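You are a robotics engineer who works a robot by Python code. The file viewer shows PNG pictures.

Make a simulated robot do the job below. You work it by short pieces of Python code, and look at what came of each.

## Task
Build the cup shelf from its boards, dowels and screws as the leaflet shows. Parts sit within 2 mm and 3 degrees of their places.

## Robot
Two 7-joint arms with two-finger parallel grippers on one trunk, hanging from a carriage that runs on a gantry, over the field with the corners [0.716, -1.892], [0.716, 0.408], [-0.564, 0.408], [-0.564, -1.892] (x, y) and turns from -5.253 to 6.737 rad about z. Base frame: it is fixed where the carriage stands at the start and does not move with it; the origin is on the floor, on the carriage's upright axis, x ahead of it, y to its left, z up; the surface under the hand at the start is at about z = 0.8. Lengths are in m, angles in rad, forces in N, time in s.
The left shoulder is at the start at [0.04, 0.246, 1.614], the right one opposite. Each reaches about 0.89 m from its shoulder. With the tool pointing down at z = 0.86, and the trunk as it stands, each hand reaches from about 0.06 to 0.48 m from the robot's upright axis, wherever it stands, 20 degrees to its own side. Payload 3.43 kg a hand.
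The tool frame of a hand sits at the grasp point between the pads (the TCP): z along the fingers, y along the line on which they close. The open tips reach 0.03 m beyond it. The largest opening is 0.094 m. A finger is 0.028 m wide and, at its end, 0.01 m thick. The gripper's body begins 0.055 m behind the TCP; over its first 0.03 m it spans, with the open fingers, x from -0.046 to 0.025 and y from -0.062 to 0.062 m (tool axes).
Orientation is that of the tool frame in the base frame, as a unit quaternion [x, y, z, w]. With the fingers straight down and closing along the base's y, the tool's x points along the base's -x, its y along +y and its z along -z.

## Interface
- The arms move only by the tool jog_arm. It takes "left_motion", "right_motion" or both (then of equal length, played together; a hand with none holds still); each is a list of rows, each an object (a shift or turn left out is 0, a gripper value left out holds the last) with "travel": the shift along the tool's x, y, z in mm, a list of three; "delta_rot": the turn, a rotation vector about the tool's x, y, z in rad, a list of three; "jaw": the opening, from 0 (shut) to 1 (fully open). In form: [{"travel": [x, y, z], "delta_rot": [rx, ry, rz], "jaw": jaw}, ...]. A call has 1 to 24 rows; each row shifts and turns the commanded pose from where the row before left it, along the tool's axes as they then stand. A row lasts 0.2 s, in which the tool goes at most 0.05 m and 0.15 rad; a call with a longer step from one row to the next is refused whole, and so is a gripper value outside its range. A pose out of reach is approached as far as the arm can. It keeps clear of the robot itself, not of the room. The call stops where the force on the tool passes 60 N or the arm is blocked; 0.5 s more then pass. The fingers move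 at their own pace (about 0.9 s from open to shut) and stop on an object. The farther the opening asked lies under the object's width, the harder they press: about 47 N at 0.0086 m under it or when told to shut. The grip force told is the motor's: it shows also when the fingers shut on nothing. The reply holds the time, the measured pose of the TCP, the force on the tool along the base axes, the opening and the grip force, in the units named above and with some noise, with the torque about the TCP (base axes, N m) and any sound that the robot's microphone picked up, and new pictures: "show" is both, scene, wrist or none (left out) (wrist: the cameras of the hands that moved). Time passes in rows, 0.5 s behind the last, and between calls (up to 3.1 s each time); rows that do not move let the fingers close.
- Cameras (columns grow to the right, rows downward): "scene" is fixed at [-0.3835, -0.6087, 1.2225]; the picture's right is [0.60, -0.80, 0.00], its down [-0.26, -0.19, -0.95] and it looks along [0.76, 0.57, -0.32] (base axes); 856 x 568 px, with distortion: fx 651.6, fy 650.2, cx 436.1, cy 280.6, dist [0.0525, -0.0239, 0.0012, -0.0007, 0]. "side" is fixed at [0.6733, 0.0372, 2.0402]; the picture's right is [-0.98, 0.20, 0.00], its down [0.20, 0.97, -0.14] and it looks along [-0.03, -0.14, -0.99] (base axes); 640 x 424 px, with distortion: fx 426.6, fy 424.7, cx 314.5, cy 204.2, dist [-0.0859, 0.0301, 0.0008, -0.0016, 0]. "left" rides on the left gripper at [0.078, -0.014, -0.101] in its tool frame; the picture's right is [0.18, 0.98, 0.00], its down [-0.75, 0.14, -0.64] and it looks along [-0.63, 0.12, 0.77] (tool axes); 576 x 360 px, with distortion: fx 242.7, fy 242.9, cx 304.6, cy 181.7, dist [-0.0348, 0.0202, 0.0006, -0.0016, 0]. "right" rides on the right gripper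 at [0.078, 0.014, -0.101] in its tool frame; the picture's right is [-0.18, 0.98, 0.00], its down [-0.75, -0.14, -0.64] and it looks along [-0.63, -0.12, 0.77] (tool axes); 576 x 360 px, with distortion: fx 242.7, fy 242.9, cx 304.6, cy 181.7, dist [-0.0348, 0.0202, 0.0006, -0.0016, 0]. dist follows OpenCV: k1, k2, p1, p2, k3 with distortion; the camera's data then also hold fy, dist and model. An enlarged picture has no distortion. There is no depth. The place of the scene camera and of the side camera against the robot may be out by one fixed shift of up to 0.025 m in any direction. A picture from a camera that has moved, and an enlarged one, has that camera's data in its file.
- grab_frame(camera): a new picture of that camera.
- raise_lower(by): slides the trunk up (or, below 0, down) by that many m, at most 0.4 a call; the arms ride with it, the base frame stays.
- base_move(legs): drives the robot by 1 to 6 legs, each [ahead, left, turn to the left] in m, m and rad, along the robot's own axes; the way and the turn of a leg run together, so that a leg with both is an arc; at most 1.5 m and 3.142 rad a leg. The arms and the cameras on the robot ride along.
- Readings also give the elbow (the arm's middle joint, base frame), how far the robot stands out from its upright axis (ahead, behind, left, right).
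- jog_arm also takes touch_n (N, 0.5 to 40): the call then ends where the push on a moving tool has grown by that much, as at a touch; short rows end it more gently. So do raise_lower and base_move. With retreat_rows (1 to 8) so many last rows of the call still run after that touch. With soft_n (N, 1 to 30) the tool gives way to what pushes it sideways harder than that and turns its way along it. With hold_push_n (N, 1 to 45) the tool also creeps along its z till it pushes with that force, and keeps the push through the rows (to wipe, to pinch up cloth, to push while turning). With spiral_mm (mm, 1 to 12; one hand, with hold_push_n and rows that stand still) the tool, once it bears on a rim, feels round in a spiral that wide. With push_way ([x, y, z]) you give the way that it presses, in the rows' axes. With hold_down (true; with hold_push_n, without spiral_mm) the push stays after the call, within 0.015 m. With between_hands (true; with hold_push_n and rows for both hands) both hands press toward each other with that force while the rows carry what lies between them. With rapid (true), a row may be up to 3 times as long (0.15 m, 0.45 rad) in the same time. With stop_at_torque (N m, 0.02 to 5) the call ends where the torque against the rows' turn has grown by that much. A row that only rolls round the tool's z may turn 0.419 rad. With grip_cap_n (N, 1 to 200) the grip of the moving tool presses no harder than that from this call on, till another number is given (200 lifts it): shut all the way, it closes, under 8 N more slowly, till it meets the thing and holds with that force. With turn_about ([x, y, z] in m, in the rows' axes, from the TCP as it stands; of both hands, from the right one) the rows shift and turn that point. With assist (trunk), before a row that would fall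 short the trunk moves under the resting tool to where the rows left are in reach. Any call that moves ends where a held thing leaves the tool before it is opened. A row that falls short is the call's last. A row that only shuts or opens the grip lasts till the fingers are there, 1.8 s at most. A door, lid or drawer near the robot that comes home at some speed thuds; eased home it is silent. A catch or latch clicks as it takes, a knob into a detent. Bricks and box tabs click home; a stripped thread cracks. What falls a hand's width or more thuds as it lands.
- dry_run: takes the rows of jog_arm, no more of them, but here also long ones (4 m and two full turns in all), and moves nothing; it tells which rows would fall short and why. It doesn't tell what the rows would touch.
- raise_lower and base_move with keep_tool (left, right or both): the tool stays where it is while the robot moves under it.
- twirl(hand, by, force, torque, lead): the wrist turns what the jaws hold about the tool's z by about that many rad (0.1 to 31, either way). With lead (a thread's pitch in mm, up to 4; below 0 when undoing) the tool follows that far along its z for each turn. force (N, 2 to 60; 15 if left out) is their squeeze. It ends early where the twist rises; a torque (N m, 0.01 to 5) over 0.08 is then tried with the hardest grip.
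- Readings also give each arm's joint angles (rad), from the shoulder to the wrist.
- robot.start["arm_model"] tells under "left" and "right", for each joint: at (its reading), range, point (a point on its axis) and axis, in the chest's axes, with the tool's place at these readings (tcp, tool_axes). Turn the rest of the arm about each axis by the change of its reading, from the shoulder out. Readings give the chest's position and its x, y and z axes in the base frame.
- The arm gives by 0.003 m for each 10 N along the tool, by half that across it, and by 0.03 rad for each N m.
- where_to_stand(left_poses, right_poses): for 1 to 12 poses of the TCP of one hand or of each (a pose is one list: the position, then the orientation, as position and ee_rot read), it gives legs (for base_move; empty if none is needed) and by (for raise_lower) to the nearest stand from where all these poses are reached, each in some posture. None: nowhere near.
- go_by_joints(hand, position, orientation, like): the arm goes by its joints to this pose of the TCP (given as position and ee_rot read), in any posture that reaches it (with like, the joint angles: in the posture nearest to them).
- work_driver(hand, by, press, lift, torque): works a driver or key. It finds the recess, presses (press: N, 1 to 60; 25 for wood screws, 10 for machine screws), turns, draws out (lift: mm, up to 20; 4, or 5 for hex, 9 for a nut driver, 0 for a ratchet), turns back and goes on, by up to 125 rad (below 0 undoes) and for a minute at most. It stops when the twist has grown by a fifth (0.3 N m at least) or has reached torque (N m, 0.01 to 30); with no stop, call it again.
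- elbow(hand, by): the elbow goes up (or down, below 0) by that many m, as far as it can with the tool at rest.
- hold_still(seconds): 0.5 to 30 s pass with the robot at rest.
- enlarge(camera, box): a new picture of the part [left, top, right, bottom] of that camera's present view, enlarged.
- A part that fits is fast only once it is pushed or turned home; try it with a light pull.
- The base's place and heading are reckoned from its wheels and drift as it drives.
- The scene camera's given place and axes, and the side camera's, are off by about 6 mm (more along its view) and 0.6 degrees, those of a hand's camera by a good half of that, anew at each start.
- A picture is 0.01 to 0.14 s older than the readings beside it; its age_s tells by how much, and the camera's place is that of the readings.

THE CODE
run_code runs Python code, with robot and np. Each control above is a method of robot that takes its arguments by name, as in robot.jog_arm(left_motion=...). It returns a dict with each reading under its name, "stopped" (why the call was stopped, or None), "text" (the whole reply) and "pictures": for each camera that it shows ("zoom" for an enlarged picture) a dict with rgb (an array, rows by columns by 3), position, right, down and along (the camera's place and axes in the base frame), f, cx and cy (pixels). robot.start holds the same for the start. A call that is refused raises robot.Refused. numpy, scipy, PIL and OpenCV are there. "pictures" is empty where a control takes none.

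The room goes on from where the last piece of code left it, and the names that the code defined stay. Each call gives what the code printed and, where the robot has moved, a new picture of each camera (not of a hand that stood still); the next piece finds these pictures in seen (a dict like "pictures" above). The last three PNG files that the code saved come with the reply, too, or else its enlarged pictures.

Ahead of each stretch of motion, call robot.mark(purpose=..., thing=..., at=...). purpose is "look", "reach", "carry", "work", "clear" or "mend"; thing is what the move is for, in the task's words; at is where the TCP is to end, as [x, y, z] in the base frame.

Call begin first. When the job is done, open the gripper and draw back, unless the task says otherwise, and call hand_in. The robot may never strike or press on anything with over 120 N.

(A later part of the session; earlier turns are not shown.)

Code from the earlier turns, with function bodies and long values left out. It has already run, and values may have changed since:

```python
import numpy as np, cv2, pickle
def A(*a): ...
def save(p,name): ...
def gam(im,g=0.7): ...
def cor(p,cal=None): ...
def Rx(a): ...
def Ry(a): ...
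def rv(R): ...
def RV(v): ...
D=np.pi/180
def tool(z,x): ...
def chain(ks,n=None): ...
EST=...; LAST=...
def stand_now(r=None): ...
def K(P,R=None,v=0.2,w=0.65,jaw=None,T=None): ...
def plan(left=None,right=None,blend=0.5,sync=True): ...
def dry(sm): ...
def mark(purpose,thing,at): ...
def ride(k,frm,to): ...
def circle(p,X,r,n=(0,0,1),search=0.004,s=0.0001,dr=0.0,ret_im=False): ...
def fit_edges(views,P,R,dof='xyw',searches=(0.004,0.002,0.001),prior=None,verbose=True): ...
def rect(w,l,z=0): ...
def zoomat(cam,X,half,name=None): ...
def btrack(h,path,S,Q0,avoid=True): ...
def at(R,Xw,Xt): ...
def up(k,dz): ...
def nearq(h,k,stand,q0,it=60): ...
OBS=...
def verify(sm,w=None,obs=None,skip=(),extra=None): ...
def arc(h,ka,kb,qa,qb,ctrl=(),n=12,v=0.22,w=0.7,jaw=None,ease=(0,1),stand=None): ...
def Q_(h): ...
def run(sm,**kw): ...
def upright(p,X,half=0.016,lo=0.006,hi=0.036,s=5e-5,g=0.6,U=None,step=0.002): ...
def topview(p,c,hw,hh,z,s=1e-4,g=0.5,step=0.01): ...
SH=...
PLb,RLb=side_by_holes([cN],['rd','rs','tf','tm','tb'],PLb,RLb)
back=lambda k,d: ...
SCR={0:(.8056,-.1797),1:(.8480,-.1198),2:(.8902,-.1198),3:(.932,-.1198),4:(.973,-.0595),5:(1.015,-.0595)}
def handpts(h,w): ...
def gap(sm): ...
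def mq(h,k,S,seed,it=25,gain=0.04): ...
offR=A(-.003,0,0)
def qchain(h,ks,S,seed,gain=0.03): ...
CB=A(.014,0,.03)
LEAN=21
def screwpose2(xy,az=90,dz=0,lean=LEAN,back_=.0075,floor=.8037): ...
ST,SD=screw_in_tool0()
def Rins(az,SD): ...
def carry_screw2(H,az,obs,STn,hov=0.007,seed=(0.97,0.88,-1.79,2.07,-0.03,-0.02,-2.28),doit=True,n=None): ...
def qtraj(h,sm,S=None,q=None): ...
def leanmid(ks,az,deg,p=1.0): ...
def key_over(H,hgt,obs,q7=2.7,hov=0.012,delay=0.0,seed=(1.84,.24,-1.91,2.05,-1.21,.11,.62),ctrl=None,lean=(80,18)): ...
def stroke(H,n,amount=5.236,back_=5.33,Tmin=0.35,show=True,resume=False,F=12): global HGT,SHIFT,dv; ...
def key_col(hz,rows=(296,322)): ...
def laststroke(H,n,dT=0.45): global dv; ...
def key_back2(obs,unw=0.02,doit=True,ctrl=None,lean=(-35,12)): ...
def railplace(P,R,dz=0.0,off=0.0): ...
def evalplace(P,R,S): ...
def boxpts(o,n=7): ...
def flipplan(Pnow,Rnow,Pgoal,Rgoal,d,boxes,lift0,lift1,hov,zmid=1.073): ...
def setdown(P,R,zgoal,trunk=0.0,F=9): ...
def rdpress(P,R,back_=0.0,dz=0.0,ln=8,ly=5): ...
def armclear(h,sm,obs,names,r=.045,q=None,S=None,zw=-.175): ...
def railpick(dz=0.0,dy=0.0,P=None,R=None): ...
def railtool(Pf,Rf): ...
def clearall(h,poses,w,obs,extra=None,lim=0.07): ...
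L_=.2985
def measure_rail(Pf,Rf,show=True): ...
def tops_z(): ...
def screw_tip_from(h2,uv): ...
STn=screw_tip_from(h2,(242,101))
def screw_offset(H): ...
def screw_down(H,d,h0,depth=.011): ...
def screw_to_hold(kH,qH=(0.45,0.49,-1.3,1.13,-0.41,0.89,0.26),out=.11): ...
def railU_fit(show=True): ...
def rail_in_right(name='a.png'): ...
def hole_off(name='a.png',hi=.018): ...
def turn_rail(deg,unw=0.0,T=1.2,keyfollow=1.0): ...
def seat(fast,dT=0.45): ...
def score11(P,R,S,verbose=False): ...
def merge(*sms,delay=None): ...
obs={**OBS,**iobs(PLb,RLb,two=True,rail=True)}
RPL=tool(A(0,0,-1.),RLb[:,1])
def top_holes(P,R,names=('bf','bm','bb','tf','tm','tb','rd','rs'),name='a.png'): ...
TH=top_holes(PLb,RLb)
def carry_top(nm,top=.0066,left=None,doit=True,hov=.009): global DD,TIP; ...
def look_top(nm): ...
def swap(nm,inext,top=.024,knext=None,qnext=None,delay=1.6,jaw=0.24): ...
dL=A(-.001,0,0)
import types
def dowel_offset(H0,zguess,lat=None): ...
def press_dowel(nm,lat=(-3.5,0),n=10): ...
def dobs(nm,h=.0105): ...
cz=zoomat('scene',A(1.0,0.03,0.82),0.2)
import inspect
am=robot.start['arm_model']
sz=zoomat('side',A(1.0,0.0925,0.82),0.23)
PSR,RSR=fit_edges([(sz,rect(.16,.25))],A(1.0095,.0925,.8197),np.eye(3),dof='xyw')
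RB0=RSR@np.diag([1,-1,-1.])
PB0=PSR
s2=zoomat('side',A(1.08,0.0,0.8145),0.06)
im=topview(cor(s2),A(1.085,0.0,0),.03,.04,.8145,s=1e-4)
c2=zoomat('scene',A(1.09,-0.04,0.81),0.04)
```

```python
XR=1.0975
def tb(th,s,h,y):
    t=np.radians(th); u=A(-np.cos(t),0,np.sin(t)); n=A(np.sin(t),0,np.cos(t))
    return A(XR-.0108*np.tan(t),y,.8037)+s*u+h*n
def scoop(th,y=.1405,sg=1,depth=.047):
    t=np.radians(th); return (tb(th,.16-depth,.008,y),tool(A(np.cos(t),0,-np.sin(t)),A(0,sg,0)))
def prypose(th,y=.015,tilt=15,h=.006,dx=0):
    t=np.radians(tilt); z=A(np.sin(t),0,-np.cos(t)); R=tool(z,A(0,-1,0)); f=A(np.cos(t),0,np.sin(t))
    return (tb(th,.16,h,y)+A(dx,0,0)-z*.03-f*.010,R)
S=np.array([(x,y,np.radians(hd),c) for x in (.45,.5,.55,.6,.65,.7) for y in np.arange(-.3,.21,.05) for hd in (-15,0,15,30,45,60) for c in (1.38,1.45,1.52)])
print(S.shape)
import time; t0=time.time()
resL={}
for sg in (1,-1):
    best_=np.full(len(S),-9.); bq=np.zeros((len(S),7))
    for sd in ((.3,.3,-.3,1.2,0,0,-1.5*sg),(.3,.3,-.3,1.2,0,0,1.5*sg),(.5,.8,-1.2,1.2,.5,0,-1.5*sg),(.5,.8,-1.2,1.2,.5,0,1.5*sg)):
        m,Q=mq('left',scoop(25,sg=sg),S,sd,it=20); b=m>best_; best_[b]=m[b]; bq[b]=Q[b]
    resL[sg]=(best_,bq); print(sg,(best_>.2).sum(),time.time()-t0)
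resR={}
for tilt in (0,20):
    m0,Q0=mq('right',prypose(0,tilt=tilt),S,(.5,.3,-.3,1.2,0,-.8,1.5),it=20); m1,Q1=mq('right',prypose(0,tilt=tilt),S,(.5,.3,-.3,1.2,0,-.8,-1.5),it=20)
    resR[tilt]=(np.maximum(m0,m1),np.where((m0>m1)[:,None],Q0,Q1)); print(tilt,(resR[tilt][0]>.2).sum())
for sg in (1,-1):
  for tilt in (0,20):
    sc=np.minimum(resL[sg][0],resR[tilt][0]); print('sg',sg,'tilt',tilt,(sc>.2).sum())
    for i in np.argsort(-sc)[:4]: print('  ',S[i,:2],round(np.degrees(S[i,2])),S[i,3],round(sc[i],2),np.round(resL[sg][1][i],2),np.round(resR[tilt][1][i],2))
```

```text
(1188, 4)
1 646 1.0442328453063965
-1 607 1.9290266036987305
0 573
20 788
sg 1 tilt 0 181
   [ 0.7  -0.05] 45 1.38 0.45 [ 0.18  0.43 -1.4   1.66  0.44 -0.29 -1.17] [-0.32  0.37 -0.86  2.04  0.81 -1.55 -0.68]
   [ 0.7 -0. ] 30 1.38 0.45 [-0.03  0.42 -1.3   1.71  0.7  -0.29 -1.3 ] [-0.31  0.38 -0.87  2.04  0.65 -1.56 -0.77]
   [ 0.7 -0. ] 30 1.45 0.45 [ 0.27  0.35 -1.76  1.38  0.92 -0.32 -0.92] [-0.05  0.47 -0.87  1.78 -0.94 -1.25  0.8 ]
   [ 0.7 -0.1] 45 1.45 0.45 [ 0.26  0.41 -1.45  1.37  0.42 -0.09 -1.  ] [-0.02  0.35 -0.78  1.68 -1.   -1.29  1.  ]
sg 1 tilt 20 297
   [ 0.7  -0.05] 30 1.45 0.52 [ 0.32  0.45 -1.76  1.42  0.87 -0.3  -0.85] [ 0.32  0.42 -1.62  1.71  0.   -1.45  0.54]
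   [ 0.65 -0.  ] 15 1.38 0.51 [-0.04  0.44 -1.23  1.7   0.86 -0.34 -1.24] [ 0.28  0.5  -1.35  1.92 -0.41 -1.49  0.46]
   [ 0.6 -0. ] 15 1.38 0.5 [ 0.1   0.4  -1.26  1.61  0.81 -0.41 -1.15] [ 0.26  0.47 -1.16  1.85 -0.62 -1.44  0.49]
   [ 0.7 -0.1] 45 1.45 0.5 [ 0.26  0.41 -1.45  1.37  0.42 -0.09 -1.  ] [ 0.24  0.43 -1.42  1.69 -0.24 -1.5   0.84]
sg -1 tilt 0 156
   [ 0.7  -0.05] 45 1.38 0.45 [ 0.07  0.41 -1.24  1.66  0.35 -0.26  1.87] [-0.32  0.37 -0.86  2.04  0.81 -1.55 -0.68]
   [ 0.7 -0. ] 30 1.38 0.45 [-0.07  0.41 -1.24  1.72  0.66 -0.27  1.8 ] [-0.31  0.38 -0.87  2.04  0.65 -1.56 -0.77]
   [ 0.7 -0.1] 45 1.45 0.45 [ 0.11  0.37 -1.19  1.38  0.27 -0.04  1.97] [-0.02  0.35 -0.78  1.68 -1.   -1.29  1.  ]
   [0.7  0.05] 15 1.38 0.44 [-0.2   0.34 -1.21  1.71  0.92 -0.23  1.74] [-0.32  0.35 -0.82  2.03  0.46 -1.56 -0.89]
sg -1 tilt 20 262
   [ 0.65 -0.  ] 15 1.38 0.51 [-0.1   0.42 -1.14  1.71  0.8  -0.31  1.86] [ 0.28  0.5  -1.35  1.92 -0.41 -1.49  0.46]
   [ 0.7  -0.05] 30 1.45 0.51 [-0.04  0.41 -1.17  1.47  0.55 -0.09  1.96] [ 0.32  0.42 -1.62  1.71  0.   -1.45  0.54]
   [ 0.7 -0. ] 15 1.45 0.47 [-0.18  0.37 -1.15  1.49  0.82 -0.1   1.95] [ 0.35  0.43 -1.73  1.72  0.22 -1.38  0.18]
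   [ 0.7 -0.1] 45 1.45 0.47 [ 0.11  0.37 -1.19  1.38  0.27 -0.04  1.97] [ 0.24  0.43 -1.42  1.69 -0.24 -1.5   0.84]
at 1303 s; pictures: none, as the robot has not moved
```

```python
print(LEAN,CB,SD,STn)
PA=PLb+RLb@A(.002,.0007,L_)   # the tops' centre
def placepose(sg=1,dz=0,yp=-.048,depth=.047,P=None,R=None):
    P=PA if P is None else P; R=RLb if R is None else R
    return (P+R@A(-.08+depth,yp,.008+dz),tool(R[:,0],-sg*R[:,1]))
def presspose(xp,yp,dz=0,az=66.24,tilt=0,taz=0):
    R=tool(A(0,0,-1.),A(np.cos(az*D),np.sin(az*D),0)); R=RV(A(np.sin(taz*D),-np.cos(taz*D),0)*tilt*D)@R
    return at(R,PA+RLb@A(xp,yp,.016+dz),A(0,0,.03))
S=np.array([(x,y,np.radians(hd),c) for x in (.4,.45,.5,.55,.6) for y in (-.55,-.5,-.45,-.4,-.35) for hd in (55,66,75,83,92) for c in (1.45,1.49,1.53)])
def bestof(h,k,seeds,S):
    bm=np.full(len(S),-9.); bq=np.zeros((len(S),7))
    for sd in seeds:
        m,Q=mq(h,k,S,sd,it=20); b=m>bm; bm[b]=m[b]; bq[b]=Q[b]
    return bm,bq
T={}
for sg in (1,-1): T['place',sg]=bestof('left',placepose(sg,.02),[(.5,.6,-1.2,1.6,.4,.7,q7) for q7 in (-1.5,1.5,2.3)]+[(1.0,.8,-1.9,1.8,0,.9,q7) for q7 in (-1.,2.3)],S)
T['pL']=bestof('left',presspose(-.016,.0995),[(1.7,.4,-2,1.55,-1.2,.14,-.7)],S)
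T['pR']=bestof('right',presspose(-.011,-.0785),[(1.7,.4,-2,2.1,-1.2,.14,.7),(1.7,.4,-2,2.1,-1.2,.14,-.7)],S)
for i in (3,4,5): T['s',i]=bestof('right',screwpose2(A(*SCR[i])+offR[:2]),[(.94,.41,-2.25,.73,-.87,.22,-1.43),(.78,.45,-1.68,.59,-1.08,-.12,-1.79)],S)
for nm in ('bm','tm','rs'):
    for az in (130,150): T['i',nm,az]=bestof('right',at(Rins(az,SD),PA+RLb@A(*SH[nm],.016),STn),[(0.97,0.88,-1.79,2.07,-0.03,-0.02,-2.28)],S)
for k,v in T.items(): print(k,(v[0]>.15).sum(),end='; ')
print()
base=np.min([T['pL'][0],T['pR'][0]]+[T['s',i][0] for i in (3,4,5)]+[np.maximum(T['i',nm,130][0],T['i',nm,150][0]) for nm in ('bm','tm','rs')],0)
for sg in (1,-1):
    sc=np.minimum(base,T['place',sg][0]); print('sg',sg,(sc>.1).sum())
    for i in np.argsort(-sc)[:6]: print('  ',S[i,:2],round(np.degrees(S[i,2])),S[i,3],round(sc[i],2),np.round(T['place',sg][1][i],2),{str(k):round(v[0][i],2) for k,v in T.items() if v[0][i]<.25})
```

```text
21 [0.014 0.    0.03 ] [ 0.9194 -0.     -0.3934] [-0.0265  0.      0.0429]
('place', 1) 375; ('place', -1) 375; pL 284; pR 21; ('s', 3) 162; ('s', 4) 72; ('s', 5) 50; ('i', 'bm', 130) 326; ('i', 'bm', 150) 343; ('i', 'tm', 130) 134; ('i', 'tm', 150) 252; ('i', 'rs', 130) 220; ('i', 'rs', 150) 307; 
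sg 1 0
   [ 0.45 -0.4 ] 92 1.49 0.02 [ 0.72  0.84 -1.42  1.8  -0.63  0.87  1.99] {'pL': np.float64(0.14), 'pR': np.float64(0.06), "('s', 5)": np.float64(0.03), "('i', 'bm', 130)": np.float64(0.15), "('i', 'bm', 150)": np.float64(0.23), "('i', 'tm', 130)": np.float64(-0.04), "('i', 'tm', 150)": np.float64(0.02), "('i', 'rs', 130)": np.float64(0.02), "('i', 'rs', 150)": np.float64(0.17)}
   [ 0.5  -0.45] 92 1.45 0.0 [ 0.84  0.92 -1.39  1.76 -0.7   1.02  2.03] {'pL': np.float64(0.22), 'pR': np.float64(0.0), "('s', 5)": np.float64(0.24), "('i', 'bm', 130)": np.float64(0.21), "('i', 'tm', 130)": np.float64(-0.04), "('i', 'tm', 150)": np.float64(0.04), "('i', 'rs', 130)": np.float64(0.14)}
   [ 0.45 -0.35] 83 1.49 -0.0 [ 0.49  1.07 -1.35  2.03 -0.46  0.76  1.96] {'pL': np.float64(0.24), 'pR': np.float64(-0.0), "('s', 5)": np.float64(0.11), "('i', 'bm', 130)": np.float64(0.13), "('i', 'bm', 150)": np.float64(0.21), "('i', 'tm', 130)": np.float64(-0.05), "('i', 'tm', 150)": np.float64(-0.0), "('i', 'rs', 130)": np.float64(-0.01), "('i', 'rs', 150)": np.float64(0.16)}
   [ 0.5  -0.35] 92 1.53 -0.01 [ 0.65  0.95 -1.49  1.8  -0.65  0.92  1.81] {'pL': np.float64(0.25), 'pR': np.float64(-0.01), "('i', 'bm', 130)": np.float64(0.19), "('i', 'tm', 130)": np.float64(-0.05), "('i', 'tm', 150)": np.float64(-0.0), "('i', 'rs', 130)": np.float64(-0.01)}
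   [ 0.5 -0.4] 83 1.49 -0.02 [ 0.56  1.12 -1.33  1.91 -0.54  0.94  1.95] {'pL': np.float64(0.23), 'pR': np.float64(-0.02), "('s', 4)": np.float64(0.2), "('s', 5)": np.float64(-0.01), "('i', 'tm', 130)": np.float64(-0.03), "('i', 'tm', 150)": np.float64(0.12), "('i', 'rs', 130)": np.float64(0.08)}
   [ 0.5  -0.35] 92 1.49 -0.02 [ 0.65  1.02 -1.42  1.93 -0.65  0.89  1.89] {'pL': np.float64(0.24), 'pR': np.float64(-0.02), "('i', 'bm', 130)": np.float64(0.12), "('i', 'bm', 150)": np.float64(0.15), "('i', 'tm', 130)": np.float64(-0.07), "('i', 'tm', 150)": np.float64(-0.02), "('i', 'rs', 130)": np.float64(-0.03), "('i', 'rs', 150)": np.float64(0.18)}
sg -1 0
   [ 0.45 -0.4 ] 92 1.49 0.02 [ 0.74  0.84 -1.45  1.81 -0.6   0.87 -1.14] {'pL': np.float64(0.14), 'pR': np.float64(0.06), "('s', 5)": np.float64(0.03), "('i', 'bm', 130)": np.float64(0.15), "('i', 'bm', 150)": np.float64(0.23), "('i', 'tm', 130)": np.float64(-0.04), "('i', 'tm', 150)": np.float64(0.02), "('i', 'rs', 130)": np.float64(0.02), "('i', 'rs', 150)": np.float64(0.17)}
   [ 0.5  -0.45] 92 1.45 0.0 [ 0.86  0.92 -1.42  1.77 -0.67  1.02 -1.1 ] {'pL': np.float64(0.22), 'pR': np.float64(0.0), "('s', 5)": np.float64(0.24), "('i', 'bm', 130)": np.float64(0.21), "('i', 'tm', 130)": np.float64(-0.04), "('i', 'tm', 150)": np.float64(0.04), "('i', 'rs', 130)": np.float64(0.14)}
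   [ 0.45 -0.35] 83 1.49 -0.0 [ 0.51  1.07 -1.38  2.03 -0.45  0.76 -1.17] {'pL': np.float64(0.24), 'pR': np.float64(-0.0), "('s', 5)": np.float64(0.11), "('i', 'bm', 130)": np.float64(0.13), "('i', 'bm', 150)": np.float64(0.21), "('i', 'tm', 130)": np.float64(-0.05), "('i', 'tm', 150)": np.float64(-0.0), "('i', 'rs', 130)": np.float64(-0.01), "('i', 'rs', 150)": np.float64(0.16)}
   [ 0.5  -0.35] 92 1.53 -0.01 [ 0.67  0.95 -1.52  1.81 -0.63  0.92 -1.32] {'pL': np.float64(0.25), 'pR': np.float64(-0.01), "('i', 'bm', 130)": np.float64(0.19), "('i', 'tm', 130)": np.float64(-0.05), "('i', 'tm', 150)": np.float64(-0.0), "('i', 'rs', 130)": np.float64(-0.01)}
   [ 0.5 -0.4] 83 1.49 -0.02 [ 0.58  1.13 -1.36  1.91 -0.52  0.94 -1.19] {'pL': np.float64(0.23), 'pR': np.float64(-0.02), "('s', 4)": np.float64(0.2), "('s', 5)": np.float64(-0.01), "('i', 'tm', 130)": np.float64(-0.03), "('i', 'tm', 150)": np.float64(0.12), "('i', 'rs', 130)": np.float64(0.08)}
   [ 0.5  -0.35] 92 1.49 -0.02 [ 0.67  1.02 -1.45  1.93 -0.63  0.89 -1.24] {'pL': np.float64(0.24), 'pR': np.float64(-0.02), "('i', 'bm', 130)": np.float64(0.12), "('i', 'bm', 150)": np.float64(0.15), "('i', 'tm', 130)": np.float64(-0.07), "('i', 'tm', 150)": np.float64(-0.02), "('i', 'rs', 130)": np.float64(-0.03), "('i', 'rs', 150)": np.float64(0.18)}
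at 1303 s; pictures: none, as the robot has not moved
```

```python
S=np.array([(x,y,np.radians(hd),c) for x in (.45,.5,.55,.6) for y in (-.55,-.5,-.45,-.4) for hd in (55,66,75,83,92) for c in (1.45,1.49,1.53)])
T={}
T['place']=bestof('left',placepose(1,.02),[(.7,.9,-1.4,1.8,-.6,.9,2.0)],S)
for i in (3,4,5): T['s',i]=bestof('right',screwpose2(A(*SCR[i])+offR[:2]),[(.94,.41,-2.25,.73,-.87,.22,-1.43),(.78,.45,-1.68,.59,-1.08,-.12,-1.79)],S)
for nm in ('bm','tm','rs'):
    bb_=[bestof('right',at(Rins(az,SD),PA+RLb@A(*SH[nm],.016),STn),[(0.97,0.88,-1.79,2.07,-0.03,-0.02,-2.28),(.7,.6,-1.3,1.9,-.5,0.5,-2.0)],S)[0] for az in (140,155,170)]
    T['i',nm]=(np.max(bb_,0),np.argmax(bb_,0))
base=np.min([v[0] for v in T.values()],0); print((base>.1).sum())
PR={}
for (xp,yp) in ((25,-35),(35,43),(-11,-78)):
    for tilt in (0,10,18):
        PR[xp,yp,tilt]=bestof('right',presspose(xp*1e-3,yp*1e-3,tilt=tilt,taz=150),[(1.7,.4,-2,2.1,-1.2,.14,.7),(1.0,.45,-1.2,1.8,-1.2,-.6,0)],S)
PLs={(xp,yp):bestof('left',presspose(xp*1e-3,yp*1e-3),[(1.7,.4,-2,1.55,-1.2,.14,-.7)],S) for (xp,yp) in ((-52,63),(-62,-15),(-16,99))}
print(presspose(0,0,tilt=18,taz=150)[1][:,2])
for i in np.argsort(-base)[:10]:
    print(S[i,:2],round(np.degrees(S[i,2])),S[i,3],round(base[i],2),{str(k):float(round(v[0][i],2)) for k,v in T.items() if v[0][i]<.25},'az',[int(T['i',nm][1][i]) for nm in ('bm','tm','rs')])
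    print('      R',[float(round(v[0][i],2)) for v in PR.values()],'L',[float(round(v[0][i],2)) for v in PLs.values()])
```

```text
22
[-0.2676  0.1545 -0.9511]
[ 0.6 -0.4] 92 1.53 0.36 {} az [2, 2, 2]
      R [-0.03, -0.05, 0.04, 0.0, 0.14, 0.2, -0.05, -0.03, -0.01] L [0.26, 0.24, 0.26]
[ 0.6 -0.4] 83 1.49 0.36 {} az [2, 2, 2]
      R [-0.05, -0.04, -0.08, -0.04, -0.01, 0.1, -0.09, -0.06, -0.04] L [0.2, 0.06, 0.22]
[ 0.6  -0.45] 92 1.49 0.32 {} az [2, 2, 2]
      R [-0.0, 0.0, 0.09, 0.02, 0.17, 0.24, -0.04, -0.04, -0.08] L [0.24, 0.21, 0.24]
[ 0.6  -0.45] 83 1.45 0.29 {} az [2, 2, 2]
      R [-0.04, -0.01, -0.04, -0.04, 0.0, 0.11, -0.08, -0.05, -0.03] L [0.17, 0.13, 0.2]
[ 0.6  -0.45] 92 1.45 0.29 {} az [2, 2, 2]
      R [-0.0, -0.0, 0.08, 0.03, 0.17, 0.24, -0.04, -0.04, -0.08] L [0.21, 0.18, 0.22]
[ 0.6 -0.4] 92 1.49 0.29 {} az [2, 2, 2]
      R [-0.01, -0.06, 0.01, 0.0, 0.13, 0.2, -0.05, -0.03, -0.03] L [0.23, 0.18, 0.24]
[ 0.6 -0.4] 83 1.45 0.28 {} az [2, 2, 2]
      R [-0.05, -0.02, -0.08, -0.04, -0.01, 0.09, -0.09, -0.06, -0.04] L [0.16, -0.0, 0.19]
[ 0.6 -0.4] 75 1.45 0.25 {} az [1, 2, 2]
      R [-0.08, -0.05, -0.02, -0.05, -0.01, -0.03, -0.12, -0.09, -0.07] L [0.12, -0.03, 0.15]
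[ 0.55 -0.4 ] 83 1.49 0.23 {"('s', 5)": 0.23} az [2, 2, 2]
      R [-0.03, -0.05, 0.05, -0.01, 0.14, 0.21, -0.05, -0.03, -0.01] L [0.21, 0.09, 0.23]
[ 0.55 -0.4 ] 75 1.45 0.23 {"('s', 5)": 0.23} az [2, 2, 2]
      R [-0.04, -0.02, -0.05, -0.02, 0.01, 0.12, -0.08, -0.05, -0.03] L [0.16, -0.02, 0.18]
at 1303 s; pictures: none, as the robot has not moved
```

```python
from scipy.spatial import cKDTree
def handgap(kl,kr,wl=.04,wr=.002):
    a=np.vstack(list(handpts('left',wl).values()))@kl[1].T+kl[0]; b=np.vstack(list(handpts('right',wr).values()))@kr[1].T+kr[0]
    return round(float(cKDTree(a).query(b)[0].min()),3)
for sg in (1,-1):
    for tilt in (0,10,20):
        for y in (0.0,.015,.03):
            print(sg,tilt,y,min(handgap(back(scoop(25,sg=sg),d),prypose(25,y=y,tilt=tilt)) for d in (0,.03,.06,.09)),min(handgap(back(scoop(25,sg=sg),.10),prypose(t,y=y,tilt=tilt)) for t in (0,10,25)),end=' | ')
        print()
o2={k:obs[k] for k in ('table','leaflet','parcel','window','rimW')}
for sg in (1,-1): print(sg,clearall('left',[back(scoop(25,sg=sg),d) for d in (0,.05,.10)],.04,o2))
S=np.array([(x,y,np.radians(hd),c) for x in (.6,.65,.7) for y in (-.3,-.25,-.2,-.15,-.1,-.05) for hd in (20,30,40,50,60,70) for c in (1.45,1.49)])
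mL,Q0L,Q1L,EL=qchain('left',[back(scoop(25),.1),scoop(25),up(scoop(25),.05)],S,(.3,.45,-1.5,1.4,.5,-.2,-1.0))
mR,Q0R,Q1R,ER=qchain('right',[up(prypose(0,tilt=15,dx=-.01),.04),prypose(0,tilt=15),prypose(25,tilt=15)],S,(.3,.43,-1.45,1.7,-.2,-1.45,.7))
sc=np.minimum(mL,mR)
for i in np.argsort(-sc)[:14]: print(S[i,:2],round(np.degrees(S[i,2])),S[i,3],round(mL[i],2),round(mR[i],2),np.round(Q0L[i],2),np.round(Q0R[i],2),np.round(EL[0,i],2),np.round(ER[0,i],2))
```

```text
1 0 0.0 0.061 0.064 | 1 0 0.015 0.051 0.054 | 1 0 0.03 0.039 0.04 | 
1 10 0.0 0.054 0.053 | 1 10 0.015 0.042 0.04 | 1 10 0.03 0.032 0.03 | 
1 20 0.0 0.049 0.047 | 1 20 0.015 0.035 0.032 | 1 20 0.03 0.022 0.017 | 
-1 0 0.0 0.02 0.049 | -1 0 0.015 0.013 0.044 | -1 0 0.03 0.008 0.042 | 
-1 10 0.0 0.012 0.028 | -1 10 0.015 0.005 0.023 | -1 10 0.03 0.003 0.02 | 
-1 20 0.0 0.008 0.01 | -1 20 0.015 0.004 0.003 | -1 20 0.03 0.002 0.004 | 
1 {'table': (0.019, 0), 'leaflet': (0.037, 1), 'parcel': (0.021, 0)}
-1 {'table': (0.019, 0), 'leaflet': (0.037, 1), 'parcel': (0.052, 0)}
[ 0.7  -0.05] 30 1.49 0.56 0.54 [-0.09  0.58 -1.36  1.58  0.76 -0.05 -1.13] [ 0.23  0.43 -1.44  1.72 -0.26 -1.42  0.64] [0.51 0.31 1.19] [ 0.98 -0.3   1.18]
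[ 0.65 -0.05] 20 1.49 0.55 0.53 [-0.11  0.54 -1.29  1.56  0.84 -0.11 -1.09] [ 0.26  0.36 -1.34  1.63 -0.36 -1.35  0.46] [0.53 0.33 1.19] [ 0.89 -0.32  1.18]
[ 0.6  -0.05] 20 1.45 0.56 0.52 [-0.03  0.55 -1.28  1.67  0.79 -0.25 -1.13] [ 0.18  0.36 -1.06  1.71 -0.5  -1.42  0.35] [0.5  0.34 1.15] [ 0.82 -0.33  1.13]
[ 0.7  -0.05] 20 1.49 0.56 0.51 [-0.2   0.59 -1.31  1.59  0.91 -0.05 -1.1 ] [ 0.28  0.35 -1.48  1.66 -0.31 -1.4   0.56] [0.55 0.33 1.2 ] [ 0.94 -0.32  1.17]
[ 0.65 -0.1 ] 30 1.49 0.55 0.5 [ 0.02  0.6  -1.31  1.54  0.64 -0.09 -1.04] [ 0.22  0.33 -1.24  1.59 -0.33 -1.39  0.52] [0.49 0.28 1.19] [ 0.92 -0.32  1.17]
[ 0.7 -0.1] 40 1.49 0.56 0.5 [ 0.04  0.62 -1.37  1.57  0.54 -0.03 -1.08] [ 0.17  0.39 -1.32  1.68 -0.24 -1.46  0.68] [0.48 0.26 1.2 ] [ 1.   -0.3   1.17]
[ 0.7  -0.05] 40 1.49 0.49 0.53 [-0.    0.54 -1.4   1.56  0.6  -0.05 -1.16] [ 0.17  0.51 -1.4   1.78 -0.2  -1.43  0.73] [0.48 0.28 1.18] [ 1.02 -0.28  1.19]
[ 0.65 -0.05] 20 1.45 0.6 0.48 [-0.12  0.61 -1.3   1.72  0.86 -0.19 -1.16] [ 0.19  0.38 -1.21  1.76 -0.44 -1.46  0.44] [0.52 0.34 1.16] [ 0.87 -0.33  1.13]
[ 0.6 -0.1] 30 1.45 0.54 0.48 [ 0.1   0.59 -1.29  1.64  0.57 -0.22 -1.05] [ 0.15  0.33 -0.99  1.69 -0.45 -1.46  0.41] [0.46 0.29 1.15] [ 0.86 -0.33  1.13]
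[ 0.65 -0.15] 40 1.49 0.5 0.47 [ 0.16  0.59 -1.32  1.48  0.42 -0.03 -0.99] [ 0.19  0.3  -1.14  1.55 -0.31 -1.42  0.56] [0.46 0.23 1.2 ] [ 0.94 -0.32  1.17]
[ 0.65 -0.05] 30 1.45 0.55 0.47 [-0.02  0.57 -1.34  1.7   0.71 -0.2  -1.17] [ 0.12  0.47 -1.15  1.84 -0.39 -1.48  0.52] [0.48 0.32 1.15] [ 0.91 -0.33  1.14]
[ 0.6  -0.05] 20 1.49 0.47 0.53 [-0.02  0.49 -1.27  1.5   0.77 -0.16 -1.06] [ 0.25  0.36 -1.2   1.58 -0.41 -1.31  0.37] [0.51 0.32 1.18] [ 0.84 -0.32  1.18]
[ 0.65 -0.05] 30 1.49 0.47 0.59 [-0.02  0.51 -1.34  1.53  0.69 -0.11 -1.12] [ 0.19  0.46 -1.28  1.71 -0.32 -1.37  0.55] [0.49 0.3  1.18] [ 0.93 -0.32  1.18]
[ 0.7  -0.15] 50 1.49 0.5 0.47 [ 0.2   0.6  -1.38  1.5   0.32  0.03 -1.04] [ 0.13  0.35 -1.18  1.64 -0.22 -1.48  0.7 ] [0.45 0.2  1.2 ] [ 1.02 -0.29  1.17]
at 1303 s; pictures: none, as the robot has not moved
```

```python
ST12=(.70,-.15,50*D,1.49); ST13=(.58,-.44,92*D,1.49)
YP=.03; TP=5
kPh=up(prypose(0,y=YP,tilt=TP,h=.005,dx=-.018),.0)      # beside the board's back edge, tips just over the tray floor
kRide=(kPh[0]+A(.02,-.05,.11),kPh[1])
kR1=ride(kRide,ST12,stand_now()); print(kR1[0])
qn,e,m=nearq('right',kR1,stand_now(),(.13,.35,-1.18,1.9,-.22,-1.6,.7)); print(np.round(qn,2),e,m)
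k0=EST['right']; k1=(k0[0]+A(0,0,.03)-k0[1][:,2]*.012,k0[1])
kr=[K(None,None,T=0.6,jaw=0.24),K(k1,v=0.08)]+arc('right',k1,kR1,Q_('right'),qn,ctrl=[k1[0]+A(.12,-.04,.02),kR1[0]+A(.02,0,.12)],w=0.7,n=14,jaw=0.0)
kp=(TH['tf']+dL+A(0,0,.0245+.03+.005),RPL)
kl=[K(None,None,T=1.8),K(up(kp,.012),v=0.12),K(kp,v=0.05)]
sm=plan(left=kl,right=kr,sync=False); verify(sm,obs=obs,w={'right':.024,'left':.002}); print(gap(sm),clearall('right',sm['right'][0][6:],.024,obs))
print(armclear('right',sm,obs,['shelfT','shelfB','window']))
dry(sm)
```

```text
[ 0.6225 -0.2782  0.949 ]
[-0.24  0.34 -0.72  1.98 -0.16 -1.58  0.24] 3.1805920528278347e-09 0.4229548980676956
left 18 rows; margin 0.21 at 0 q end [ 1.76  0.36 -1.95  2.23 -1.22 -0.05 -0.03] elbow z min 1.53
     [(0.023, 'tips', 'dwtb', 0), (0.0294, 'tips', 'shelfT', 17), (0.053, 'fingers', 'dwtb', 0), (0.0546, 'tips', 'railI', 0)]
right 18 rows; margin -0.0 at 15 q end [-0.24  0.12 -0.42  1.88 -1.27 -1.65  1.  ] elbow z min 1.16
     [(0.0016, 'tips', 'shelfT', 0), (0.0268, 'fingers', 'shelfT', 0), (0.0811, 'body', 'shelfT', 0), (0.0886, 'wrist', 'shelfT', 17)]
(0.066, 3) {'shelfT': (0.036, 0)}
(0.103, 'shelfT', 17)
at 1303 s; pictures: scene, side
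```

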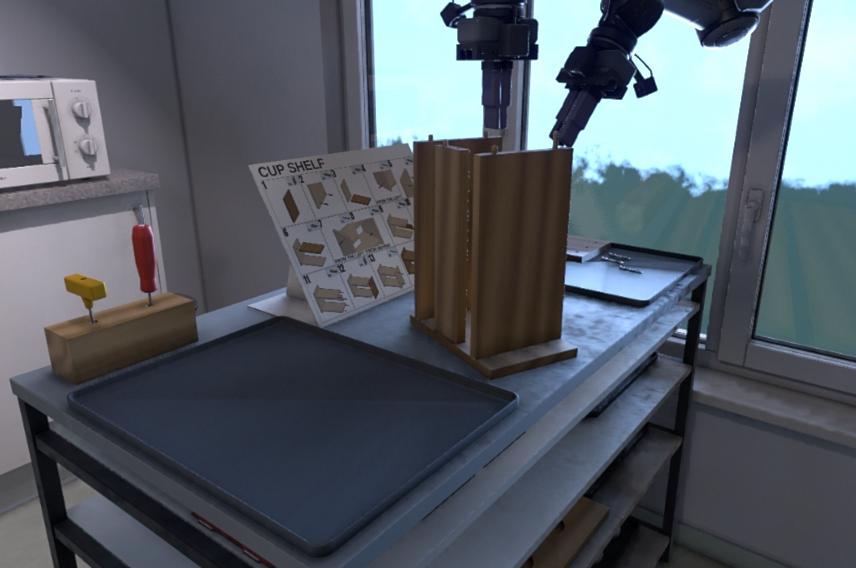

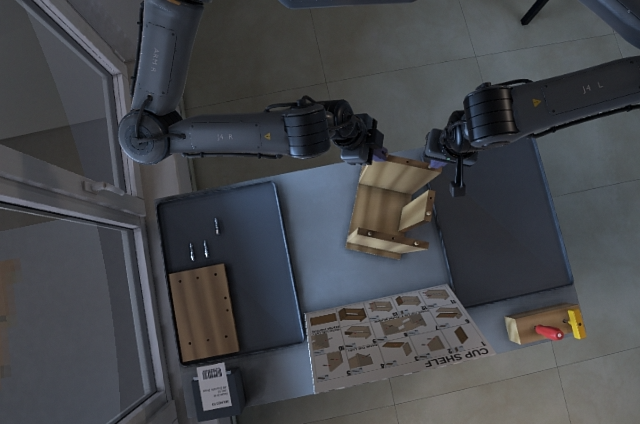

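```python
def tryride(d,tilt,TP=TP,ctrl2=(.02,0,.08),verbose=True):
    kPh=prypose(0,y=YP,tilt=TP,h=.005,dx=-.018)
    kRide=(kPh[0]+A(*d),Ry(-(tilt-TP)*D)@kPh[1]); kR1=ride(kRide,ST12,stand_now())
    qn,e,m=nearq('right',kR1,stand_now(),(.3,.5,-1.3,1.8,-.3,-1.2,.7))
    kr=[K(None,None,T=0.6,jaw=0.24),K(k1,v=0.08)]+arc('right',k1,kR1,Q_('right'),qn,ctrl=[k1[0]+A(.12,-.04,.02),kR1[0]+A(*ctrl2)],w=0.7,n=14,jaw=0.0)
    sm=plan(right=kr); M,Q,E=qtraj('right',sm)
    M2,Q2,E2=btrack('right',chain([kRide,up(kPh,.03),kPh,prypose(0,y=YP,tilt=TP),prypose(25,y=YP,tilt=TP)]),[ST12],Q[-1])
    print(d,tilt,TP,np.round(kR1[0],3),'m',M.min().round(2),np.round(Q[-1],2),'then',M2.min().round(2),np.round(Q2[-1,0],2),'elbow x',E[:,0].max().round(2),E2[:,0,0].max().round(2))
    return kr,kRide,kR1
for TPx in (5,12):
  for d,tilt in (((.08,-.08,.12),30),((.10,-.08,.16),35),((.12,-.06,.16),40),((.12,-.04,.12),30),((.14,-.10,.16),30)):
    tryride(d,tilt,TPx)
```

```text
(0.08, -0.08, 0.12) 30 5 [ 0.689 -0.271  0.959] m 0.01 [ 0.06  0.52 -1.    1.95 -0.9  -1.79  1.23] then 0.22 [ 0.06  0.23 -0.71  1.62 -1.17 -1.44  1.18] elbow x 1.02 1.05
(0.1, -0.08, 0.16) 35 5 [ 0.706 -0.261  0.999] m -1.0 [-0.05  0.46 -0.81  2.03 -1.06 -1.95  1.21] then 0.06 [ 0.11  0.24 -0.76  1.6  -1.27 -1.4   1.33] elbow x 1.01 1.04
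(0.12, -0.06, 0.16) 40 5 [ 0.712 -0.233  0.999] m -1.0 [ 1.33 -0.14 -2.48  1.88 -1.58 -0.57  3.22] then -0.22 [ 1.21  0.12 -2.28  1.66 -0.92 -0.48  2.42] elbow x 1.0 1.13
(0.12, -0.04, 0.12) 30 5 [ 0.702 -0.216  0.959] m 0.04 [ 0.1   0.43 -0.85  1.84 -1.08 -1.75  1.24] then 0.17 [ 0.13  0.25 -0.78  1.59 -1.3  -1.38  1.37] elbow x 1.02 1.04
(0.14, -0.1, 0.16) 30 5 [ 0.751 -0.256  0.999] m -0.04 [-0.1   0.6  -0.7   2.11 -0.9  -1.75  1.01] then 0.25 [ 0.03  0.22 -0.69  1.64 -1.09 -1.45  1.08] elbow x 1.05 1.05
(0.08, -0.08, 0.12) 30 12 [ 0.686 -0.273  0.957] m 0.01 [ 0.06  0.51 -1.01  1.94 -0.92 -1.79  1.25] then 0.21 [ 0.15  0.27 -0.9   1.61 -1.11 -1.49  1.3 ] elbow x 1.01 1.05
(0.1, -0.08, 0.16) 35 12 [ 0.703 -0.262  0.997] m -1.0 [-0.04  0.46 -0.83  2.03 -1.05 -1.95  1.22] then 0.06 [ 0.19  0.26 -0.93  1.59 -1.23 -1.47  1.44] elbow x 1.01 1.05
(0.12, -0.06, 0.16) 40 12 [ 0.709 -0.235  0.997] m -1.0 [ 1.32 -0.15 -2.48  1.87 -1.58 -0.56  3.23] then -0.23 [ 1.17  0.04 -2.27  1.62 -1.06 -0.56  2.54] elbow x 1.0 1.1
(0.12, -0.04, 0.12) 30 12 [ 0.699 -0.218  0.957] m 0.04 [ 0.1   0.44 -0.87  1.83 -1.06 -1.75  1.24] then 0.25 [ 0.18  0.26 -0.92  1.59 -1.21 -1.47  1.42] elbow x 1.02 1.05
(0.14, -0.1, 0.16) 30 12 [ 0.748 -0.258  0.997] m -0.04 [-0.08  0.62 -0.74  2.11 -0.86 -1.75  1.01] then 0.25 [ 0.12  0.28 -0.89  1.63 -0.99 -1.5   1.18] elbow x 1.05 1.05
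at 1303 s; pictures: none, as the robot has not moved
```

```python
def prypose(th,y=.035,tilt=6,h=.0035,dx=0,sl=20):
    t=np.radians(tilt); z=A(np.sin(t),0,-np.cos(t)); R=Rx(sl*D)@tool(z,A(0,-1,0)); sy=np.sign(R[0,1])
    return at(R,tb(th,.16,h,y)+A(dx,0,0),A(.014,sy*.010,.03))
k=prypose(0); print(k[1], (np.vstack(list(handpts('right',.0).values()))@k[1].T+k[0])[:,2].min())
for y in (.025,.035,.045): print(y,min(handgap(back(scoop(25),d),prypose(25,y=y)) for d in (0,.03,.06,.09)),min(handgap(back(scoop(25),.10),prypose(t,y=y)) for t in (0,10,25)))
def tryride(d,sl2,sl=20,ctrl2=(.02,0,.08)):
    kPh=prypose(0,dx=-.016,sl=sl)
    kRide=(kPh[0]+A(*d),Rx((sl2-sl)*D)@kPh[1]); kR1=ride(kRide,ST12,stand_now())
    qn,e,m=nearq('right',kR1,stand_now(),(.3,.5,-1.3,1.8,-.3,-1.2,.7))
    kr=[K(None,None,T=0.6,jaw=0.24),K(k1,v=0.08)]+arc('right',k1,kR1,Q_('right'),qn,ctrl=[k1[0]+A(.12,-.04,.02),kR1[0]+A(*ctrl2)],w=0.7,n=14,jaw=0.0)
    sm=plan(right=kr); M,Q,E=qtraj('right',sm)
    M2,Q2,E2=btrack('right',chain([kRide,up(kPh,.03),kPh,prypose(0,sl=sl),prypose(25,sl=sl)]),[ST12],Q[-1])
    print(d,sl2,sl,np.round(kR1[0],3),'m',M.min().round(2),np.round(Q[-1],2),'then',M2.min().round(2),np.round(Q2[-1,0],2),'elbow x',E[:,0].max().round(2),E2[:,0,0].max().round(2))
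    return kr,kRide,kR1
for d,sl2 in (((.03,-.03,.11),20),((.05,-.03,.14),30),((.06,0,.16),35),((.04,0,.12),30),((.08,-.02,.18),35)): tryride(d,sl2)
```

```text
[[ 0.     -0.9945  0.1045]
 [-0.9397  0.0358  0.3401]
 [-0.342  -0.0982 -0.9345]] 0.8052355074881058
0.025 0.042 0.054
0.035 0.032 0.047
0.045 0.022 0.04
(0.03, -0.03, 0.11) 20 20 [ 0.617 -0.248  0.95 ] m 0.09 [ 0.3   0.7  -1.34  2.01 -0.33 -1.16  1.06] then 0.5 [ 0.36  0.6  -1.42  1.82 -0.26 -1.08  1.04] elbow x 1.03 1.12
(0.05, -0.03, 0.14) 30 20 [ 0.634 -0.237  0.98 ] m 0.07 [ 0.22  0.82 -1.36  2.12  0.14 -1.02  0.68] then 0.39 [ 0.18  0.57 -1.23  1.83 -0.15 -1.1   0.77] elbow x 1.04 1.13
(0.06, 0, 0.16) 35 20 [ 0.626 -0.207  1.   ] m 0.09 [ 0.25  0.81 -1.34  2.12  0.15 -0.98  0.67] then 0.39 [ 0.18  0.57 -1.23  1.83 -0.15 -1.1   0.77] elbow x 1.04 1.13
(0.04, 0, 0.12) 30 20 [ 0.609 -0.217  0.96 ] m 0.11 [ 0.26  0.72 -1.38  2.01  0.11 -1.02  0.71] then 0.51 [ 0.2   0.58 -1.25  1.82 -0.16 -1.1   0.8 ] elbow x 1.03 1.12
(0.08, -0.02, 0.18) 35 20 [ 0.654 -0.213  1.02 ] m 0.07 [ 0.25  0.92 -1.31  2.21  0.07 -0.97  0.75] then 0.31 [ 0.19  0.58 -1.25  1.82 -0.16 -1.1   0.79] elbow x 1.05 1.15
at 1303 s; pictures: none, as the robot has not moved
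```

```python
for st in ((.65,-.13,40*D,1.49),(.66,-.15,45*D,1.49),(.64,-.12,40*D,1.49)):
    ST12=st; print(st)
    kr,kRide,kR1=tryride((.05,0,.12),25,sl=17)
    mL,Q0L,Q1L,EL=qchain('left',[back(scoop(25),.1),scoop(25),up(scoop(25),.05)],np.array([st]),(.3,.45,-1.5,1.4,.5,-.2,-1.0)); print('left',mL,Q0L,Q1L)
ST12=(.66,-.15,45*D,1.49); kr,kRide,kR1=tryride((.05,0,.12),25,sl=17)
kl=[K(None,None,T=1.8),K(up(kp,.012),v=0.12),K(kp,v=0.05)]
sm=plan(left=kl,right=kr,sync=False); verify(sm,obs=obs,w={'right':.024,'left':.002}); print(gap(sm),clearall('right',sm['right'][0][6:],.024,obs))
print(np.round(qtraj('right',sm)[0],2)); print(dry(sm))
for u in np.linspace(0,1,6):
    s=np.array(stand_now())*(1-u)+np.array(ST12)*u; print(np.round(ride(kR1,stand_now(),s)[0],2),clearall('right',[ride(kR1,stand_now(),s)],.002,obs,lim=.12),clearall('left',[ride(up(kp,.015),stand_now(),s)],.002,obs,lim=.04))
```

```text
(0.65, -0.13, 0.6981317007977318, 1.49)
(0.05, 0, 0.12) 25 17 [ 0.614 -0.176  0.96 ] m 0.14 [ 0.49  0.69 -1.36  1.91 -0.49 -0.93  1.07] then 0.6 [ 0.45  0.54 -1.35  1.73 -0.58 -0.99  1.09] elbow x 1.02 1.07
left [0.4839] [[ 0.1398  0.5687 -1.3321  1.4897  0.444  -0.0477 -1.0219]] [[ 0.2681  0.3949 -1.3051  1.3322  0.3456 -0.1039 -0.9887]]
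(0.66, -0.15, 0.7853981633974483, 1.49)
(0.05, 0, 0.12) 25 17 [ 0.622 -0.177  0.96 ] m 0.13 [ 0.46  0.7  -1.34  1.93 -0.45 -0.98  1.11] then 0.59 [ 0.42  0.55 -1.32  1.74 -0.56 -1.02  1.13] elbow x 1.02 1.09
left [0.4634] [[ 0.1956  0.5655 -1.344   1.4632  0.3531 -0.0113 -1.0122]] [[ 0.3152  0.3776 -1.3227  1.2956  0.2665 -0.0628 -0.9825]]
(0.64, -0.12, 0.6981317007977318, 1.49)
(0.05, 0, 0.12) 25 17 [ 0.628 -0.177  0.96 ] m 0.13 [ 0.48  0.72 -1.35  1.92 -0.48 -0.91  1.06] then 0.59 [ 0.44  0.58 -1.35  1.74 -0.58 -0.97  1.08] elbow x 1.02 1.06
left [0.4486] [[ 0.144   0.5364 -1.3345  1.4757  0.4452 -0.0624 -1.0335]] [[ 0.2722  0.36   -1.3065  1.3092  0.3478 -0.113  -0.9978]]
(0.05, 0, 0.12) 25 17 [ 0.622 -0.177  0.96 ] m 0.13 [ 0.46  0.7  -1.34  1.93 -0.45 -0.98  1.11] then 0.59 [ 0.42  0.55 -1.32  1.74 -0.56 -1.02  1.13] elbow x 1.02 1.09
left 18 rows; margin 0.21 at 0 q end [ 1.76  0.36 -1.95  2.23 -1.22 -0.05 -0.03] elbow z min 1.53
     [(0.023, 'tips', 'dwtb', 0), (0.0294, 'tips', 'shelfT', 17), (0.053, 'fingers', 'dwtb', 0), (0.0546, 'tips', 'railI', 0)]
right 18 rows; margin 0.13 at 8 q end [ 0.46  0.7  -1.34  1.93 -0.45 -0.98  1.11] elbow z min 1.24
     [(0.0016, 'tips', 'shelfT', 0), (0.0268, 'fingers', 'shelfT', 0), (0.0811, 'body', 'shelfT', 0), (0.0971, 'tips', 'dwtb', 0)]
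(0.066, 3) {'shelfT': (0.034, 0)}
[0.32 0.32 0.32 0.31 0.29 0.25 0.25 0.18 0.13 0.14 0.19 0.28 0.38 0.48 0.56 0.59 0.59 0.59]
every row is in reach
[ 0.62 -0.18  0.96] {'shelfT': (0.082, 0)} {}
[ 0.7  -0.12  0.96] {'rimW': (0.117, 0)} {}
[ 0.77 -0.08  0.96] {'rimW': (0.112, 0)} {}
[ 0.84 -0.03  0.96] {} {}
[0.9  0.01 0.96] {'sideR': (0.109, 0)} {}
[0.96 0.04 0.96] {'sideR': (0.106, 0)} {}
at 1303 s; pictures: scene, side
```

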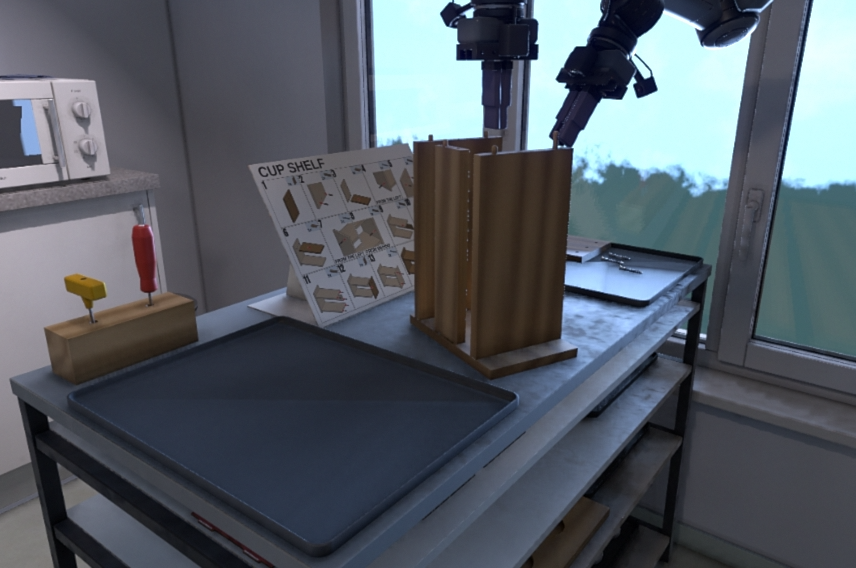

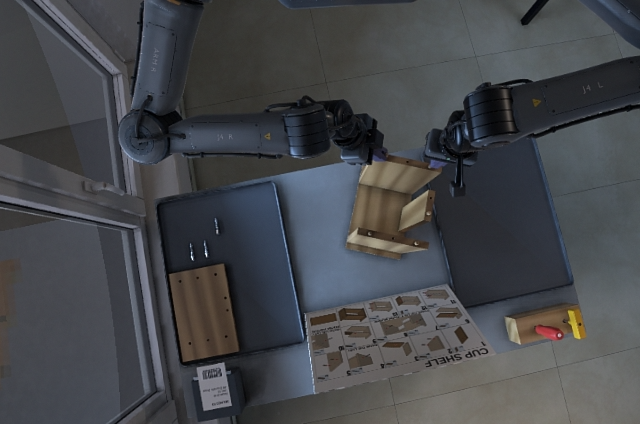

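```python
ST12=(.65,-.13,40*D,1.49)
mark('reach','dowel',kp[0]); r=run(sm)
cN=zoomat('scene',TH['tf']+A(0,0,.02),0.05); im,U=upright(cN,TH['tf'],hi=.04,s=8e-5); save(im,'a.png')
```

```text
L [ 0.468  -0.1839  1.1731] F [-0.3, -0.8, 0.7] T [0.0, -0.04, -0.02] w 0.0001 33.3 q [ 1.75  0.35 -1.95  2.23 -1.22 -0.05 -0.02]  off [1.  1.1 0.2] mm [6. 2. 2.] mrad
R [ 0.6231 -0.1756  0.9586] F [0.2, -1.0, -0.4] T [-0.01, 0.01, 0.01] w 0.0001 35.0 q [ 0.48  0.7  -1.36  1.92 -0.47 -0.97  1.14]  off [ 1.   1.8 -1.5] mm [-2. -6. -1.] mrad
t 1308.0 stand [ 0.498 -0.509  1.439  1.49 ] stopped: None ["left joints allow a turn about the tool's z of: [2.967, -2.967]", "right joints allow a turn about the tool's z of: [3.84, -5.061]", 'stops so far: 2']
at 1308 s; pictures: scene, right, left, side, a.png
```

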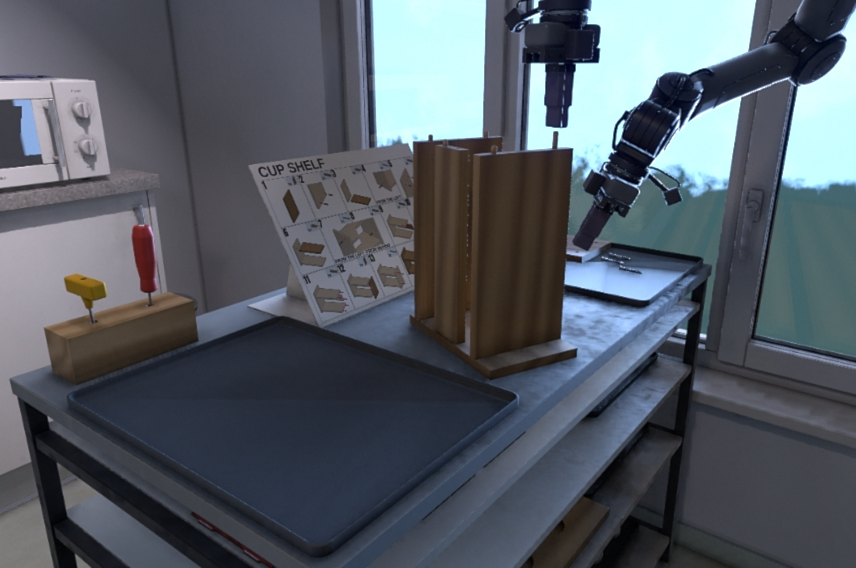

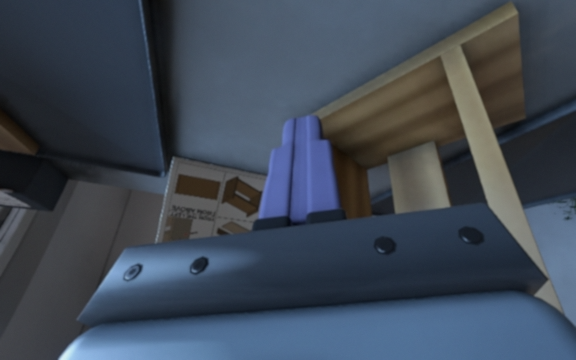

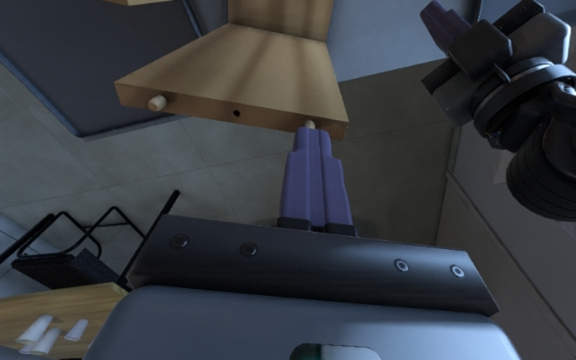

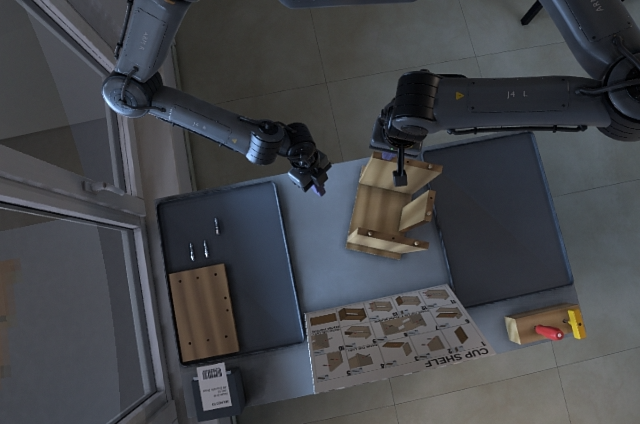

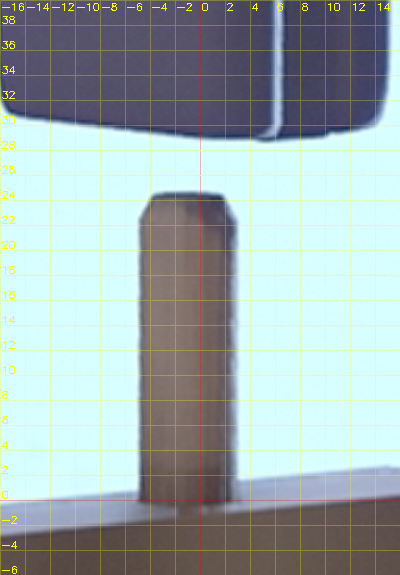

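```python
press_dowel('tf',lat=(-4.5,-0.3),n=11)
```

```text
L [ 0.4662 -0.1849  1.1531] F [-3.2, -1.6, 40.4] T [0.02, 0.05, -0.02] w 0.0001 33.4 q [ 1.71  0.35 -1.97  2.21 -1.21 -0.11 -0.04] 
R [ 0.6223 -0.1745  0.9595] F [0.3, 0.2, -0.1] T [-0.01, 0.0, 0.01] w 0.0001 34.9 q [ 0.48  0.7  -1.36  1.92 -0.47 -0.97  1.14] 
t 1310.7 stand [ 0.5   -0.509  1.439  1.492] stopped: None ["left joints allow a turn about the tool's z of: [2.967, -2.967]", 'stops so far: 2']
tip above top mm 9.6 F in board frame [-2.284  -2.7538 40.4   ]
at 1311 s; pictures: scene, left, side, a.png
```

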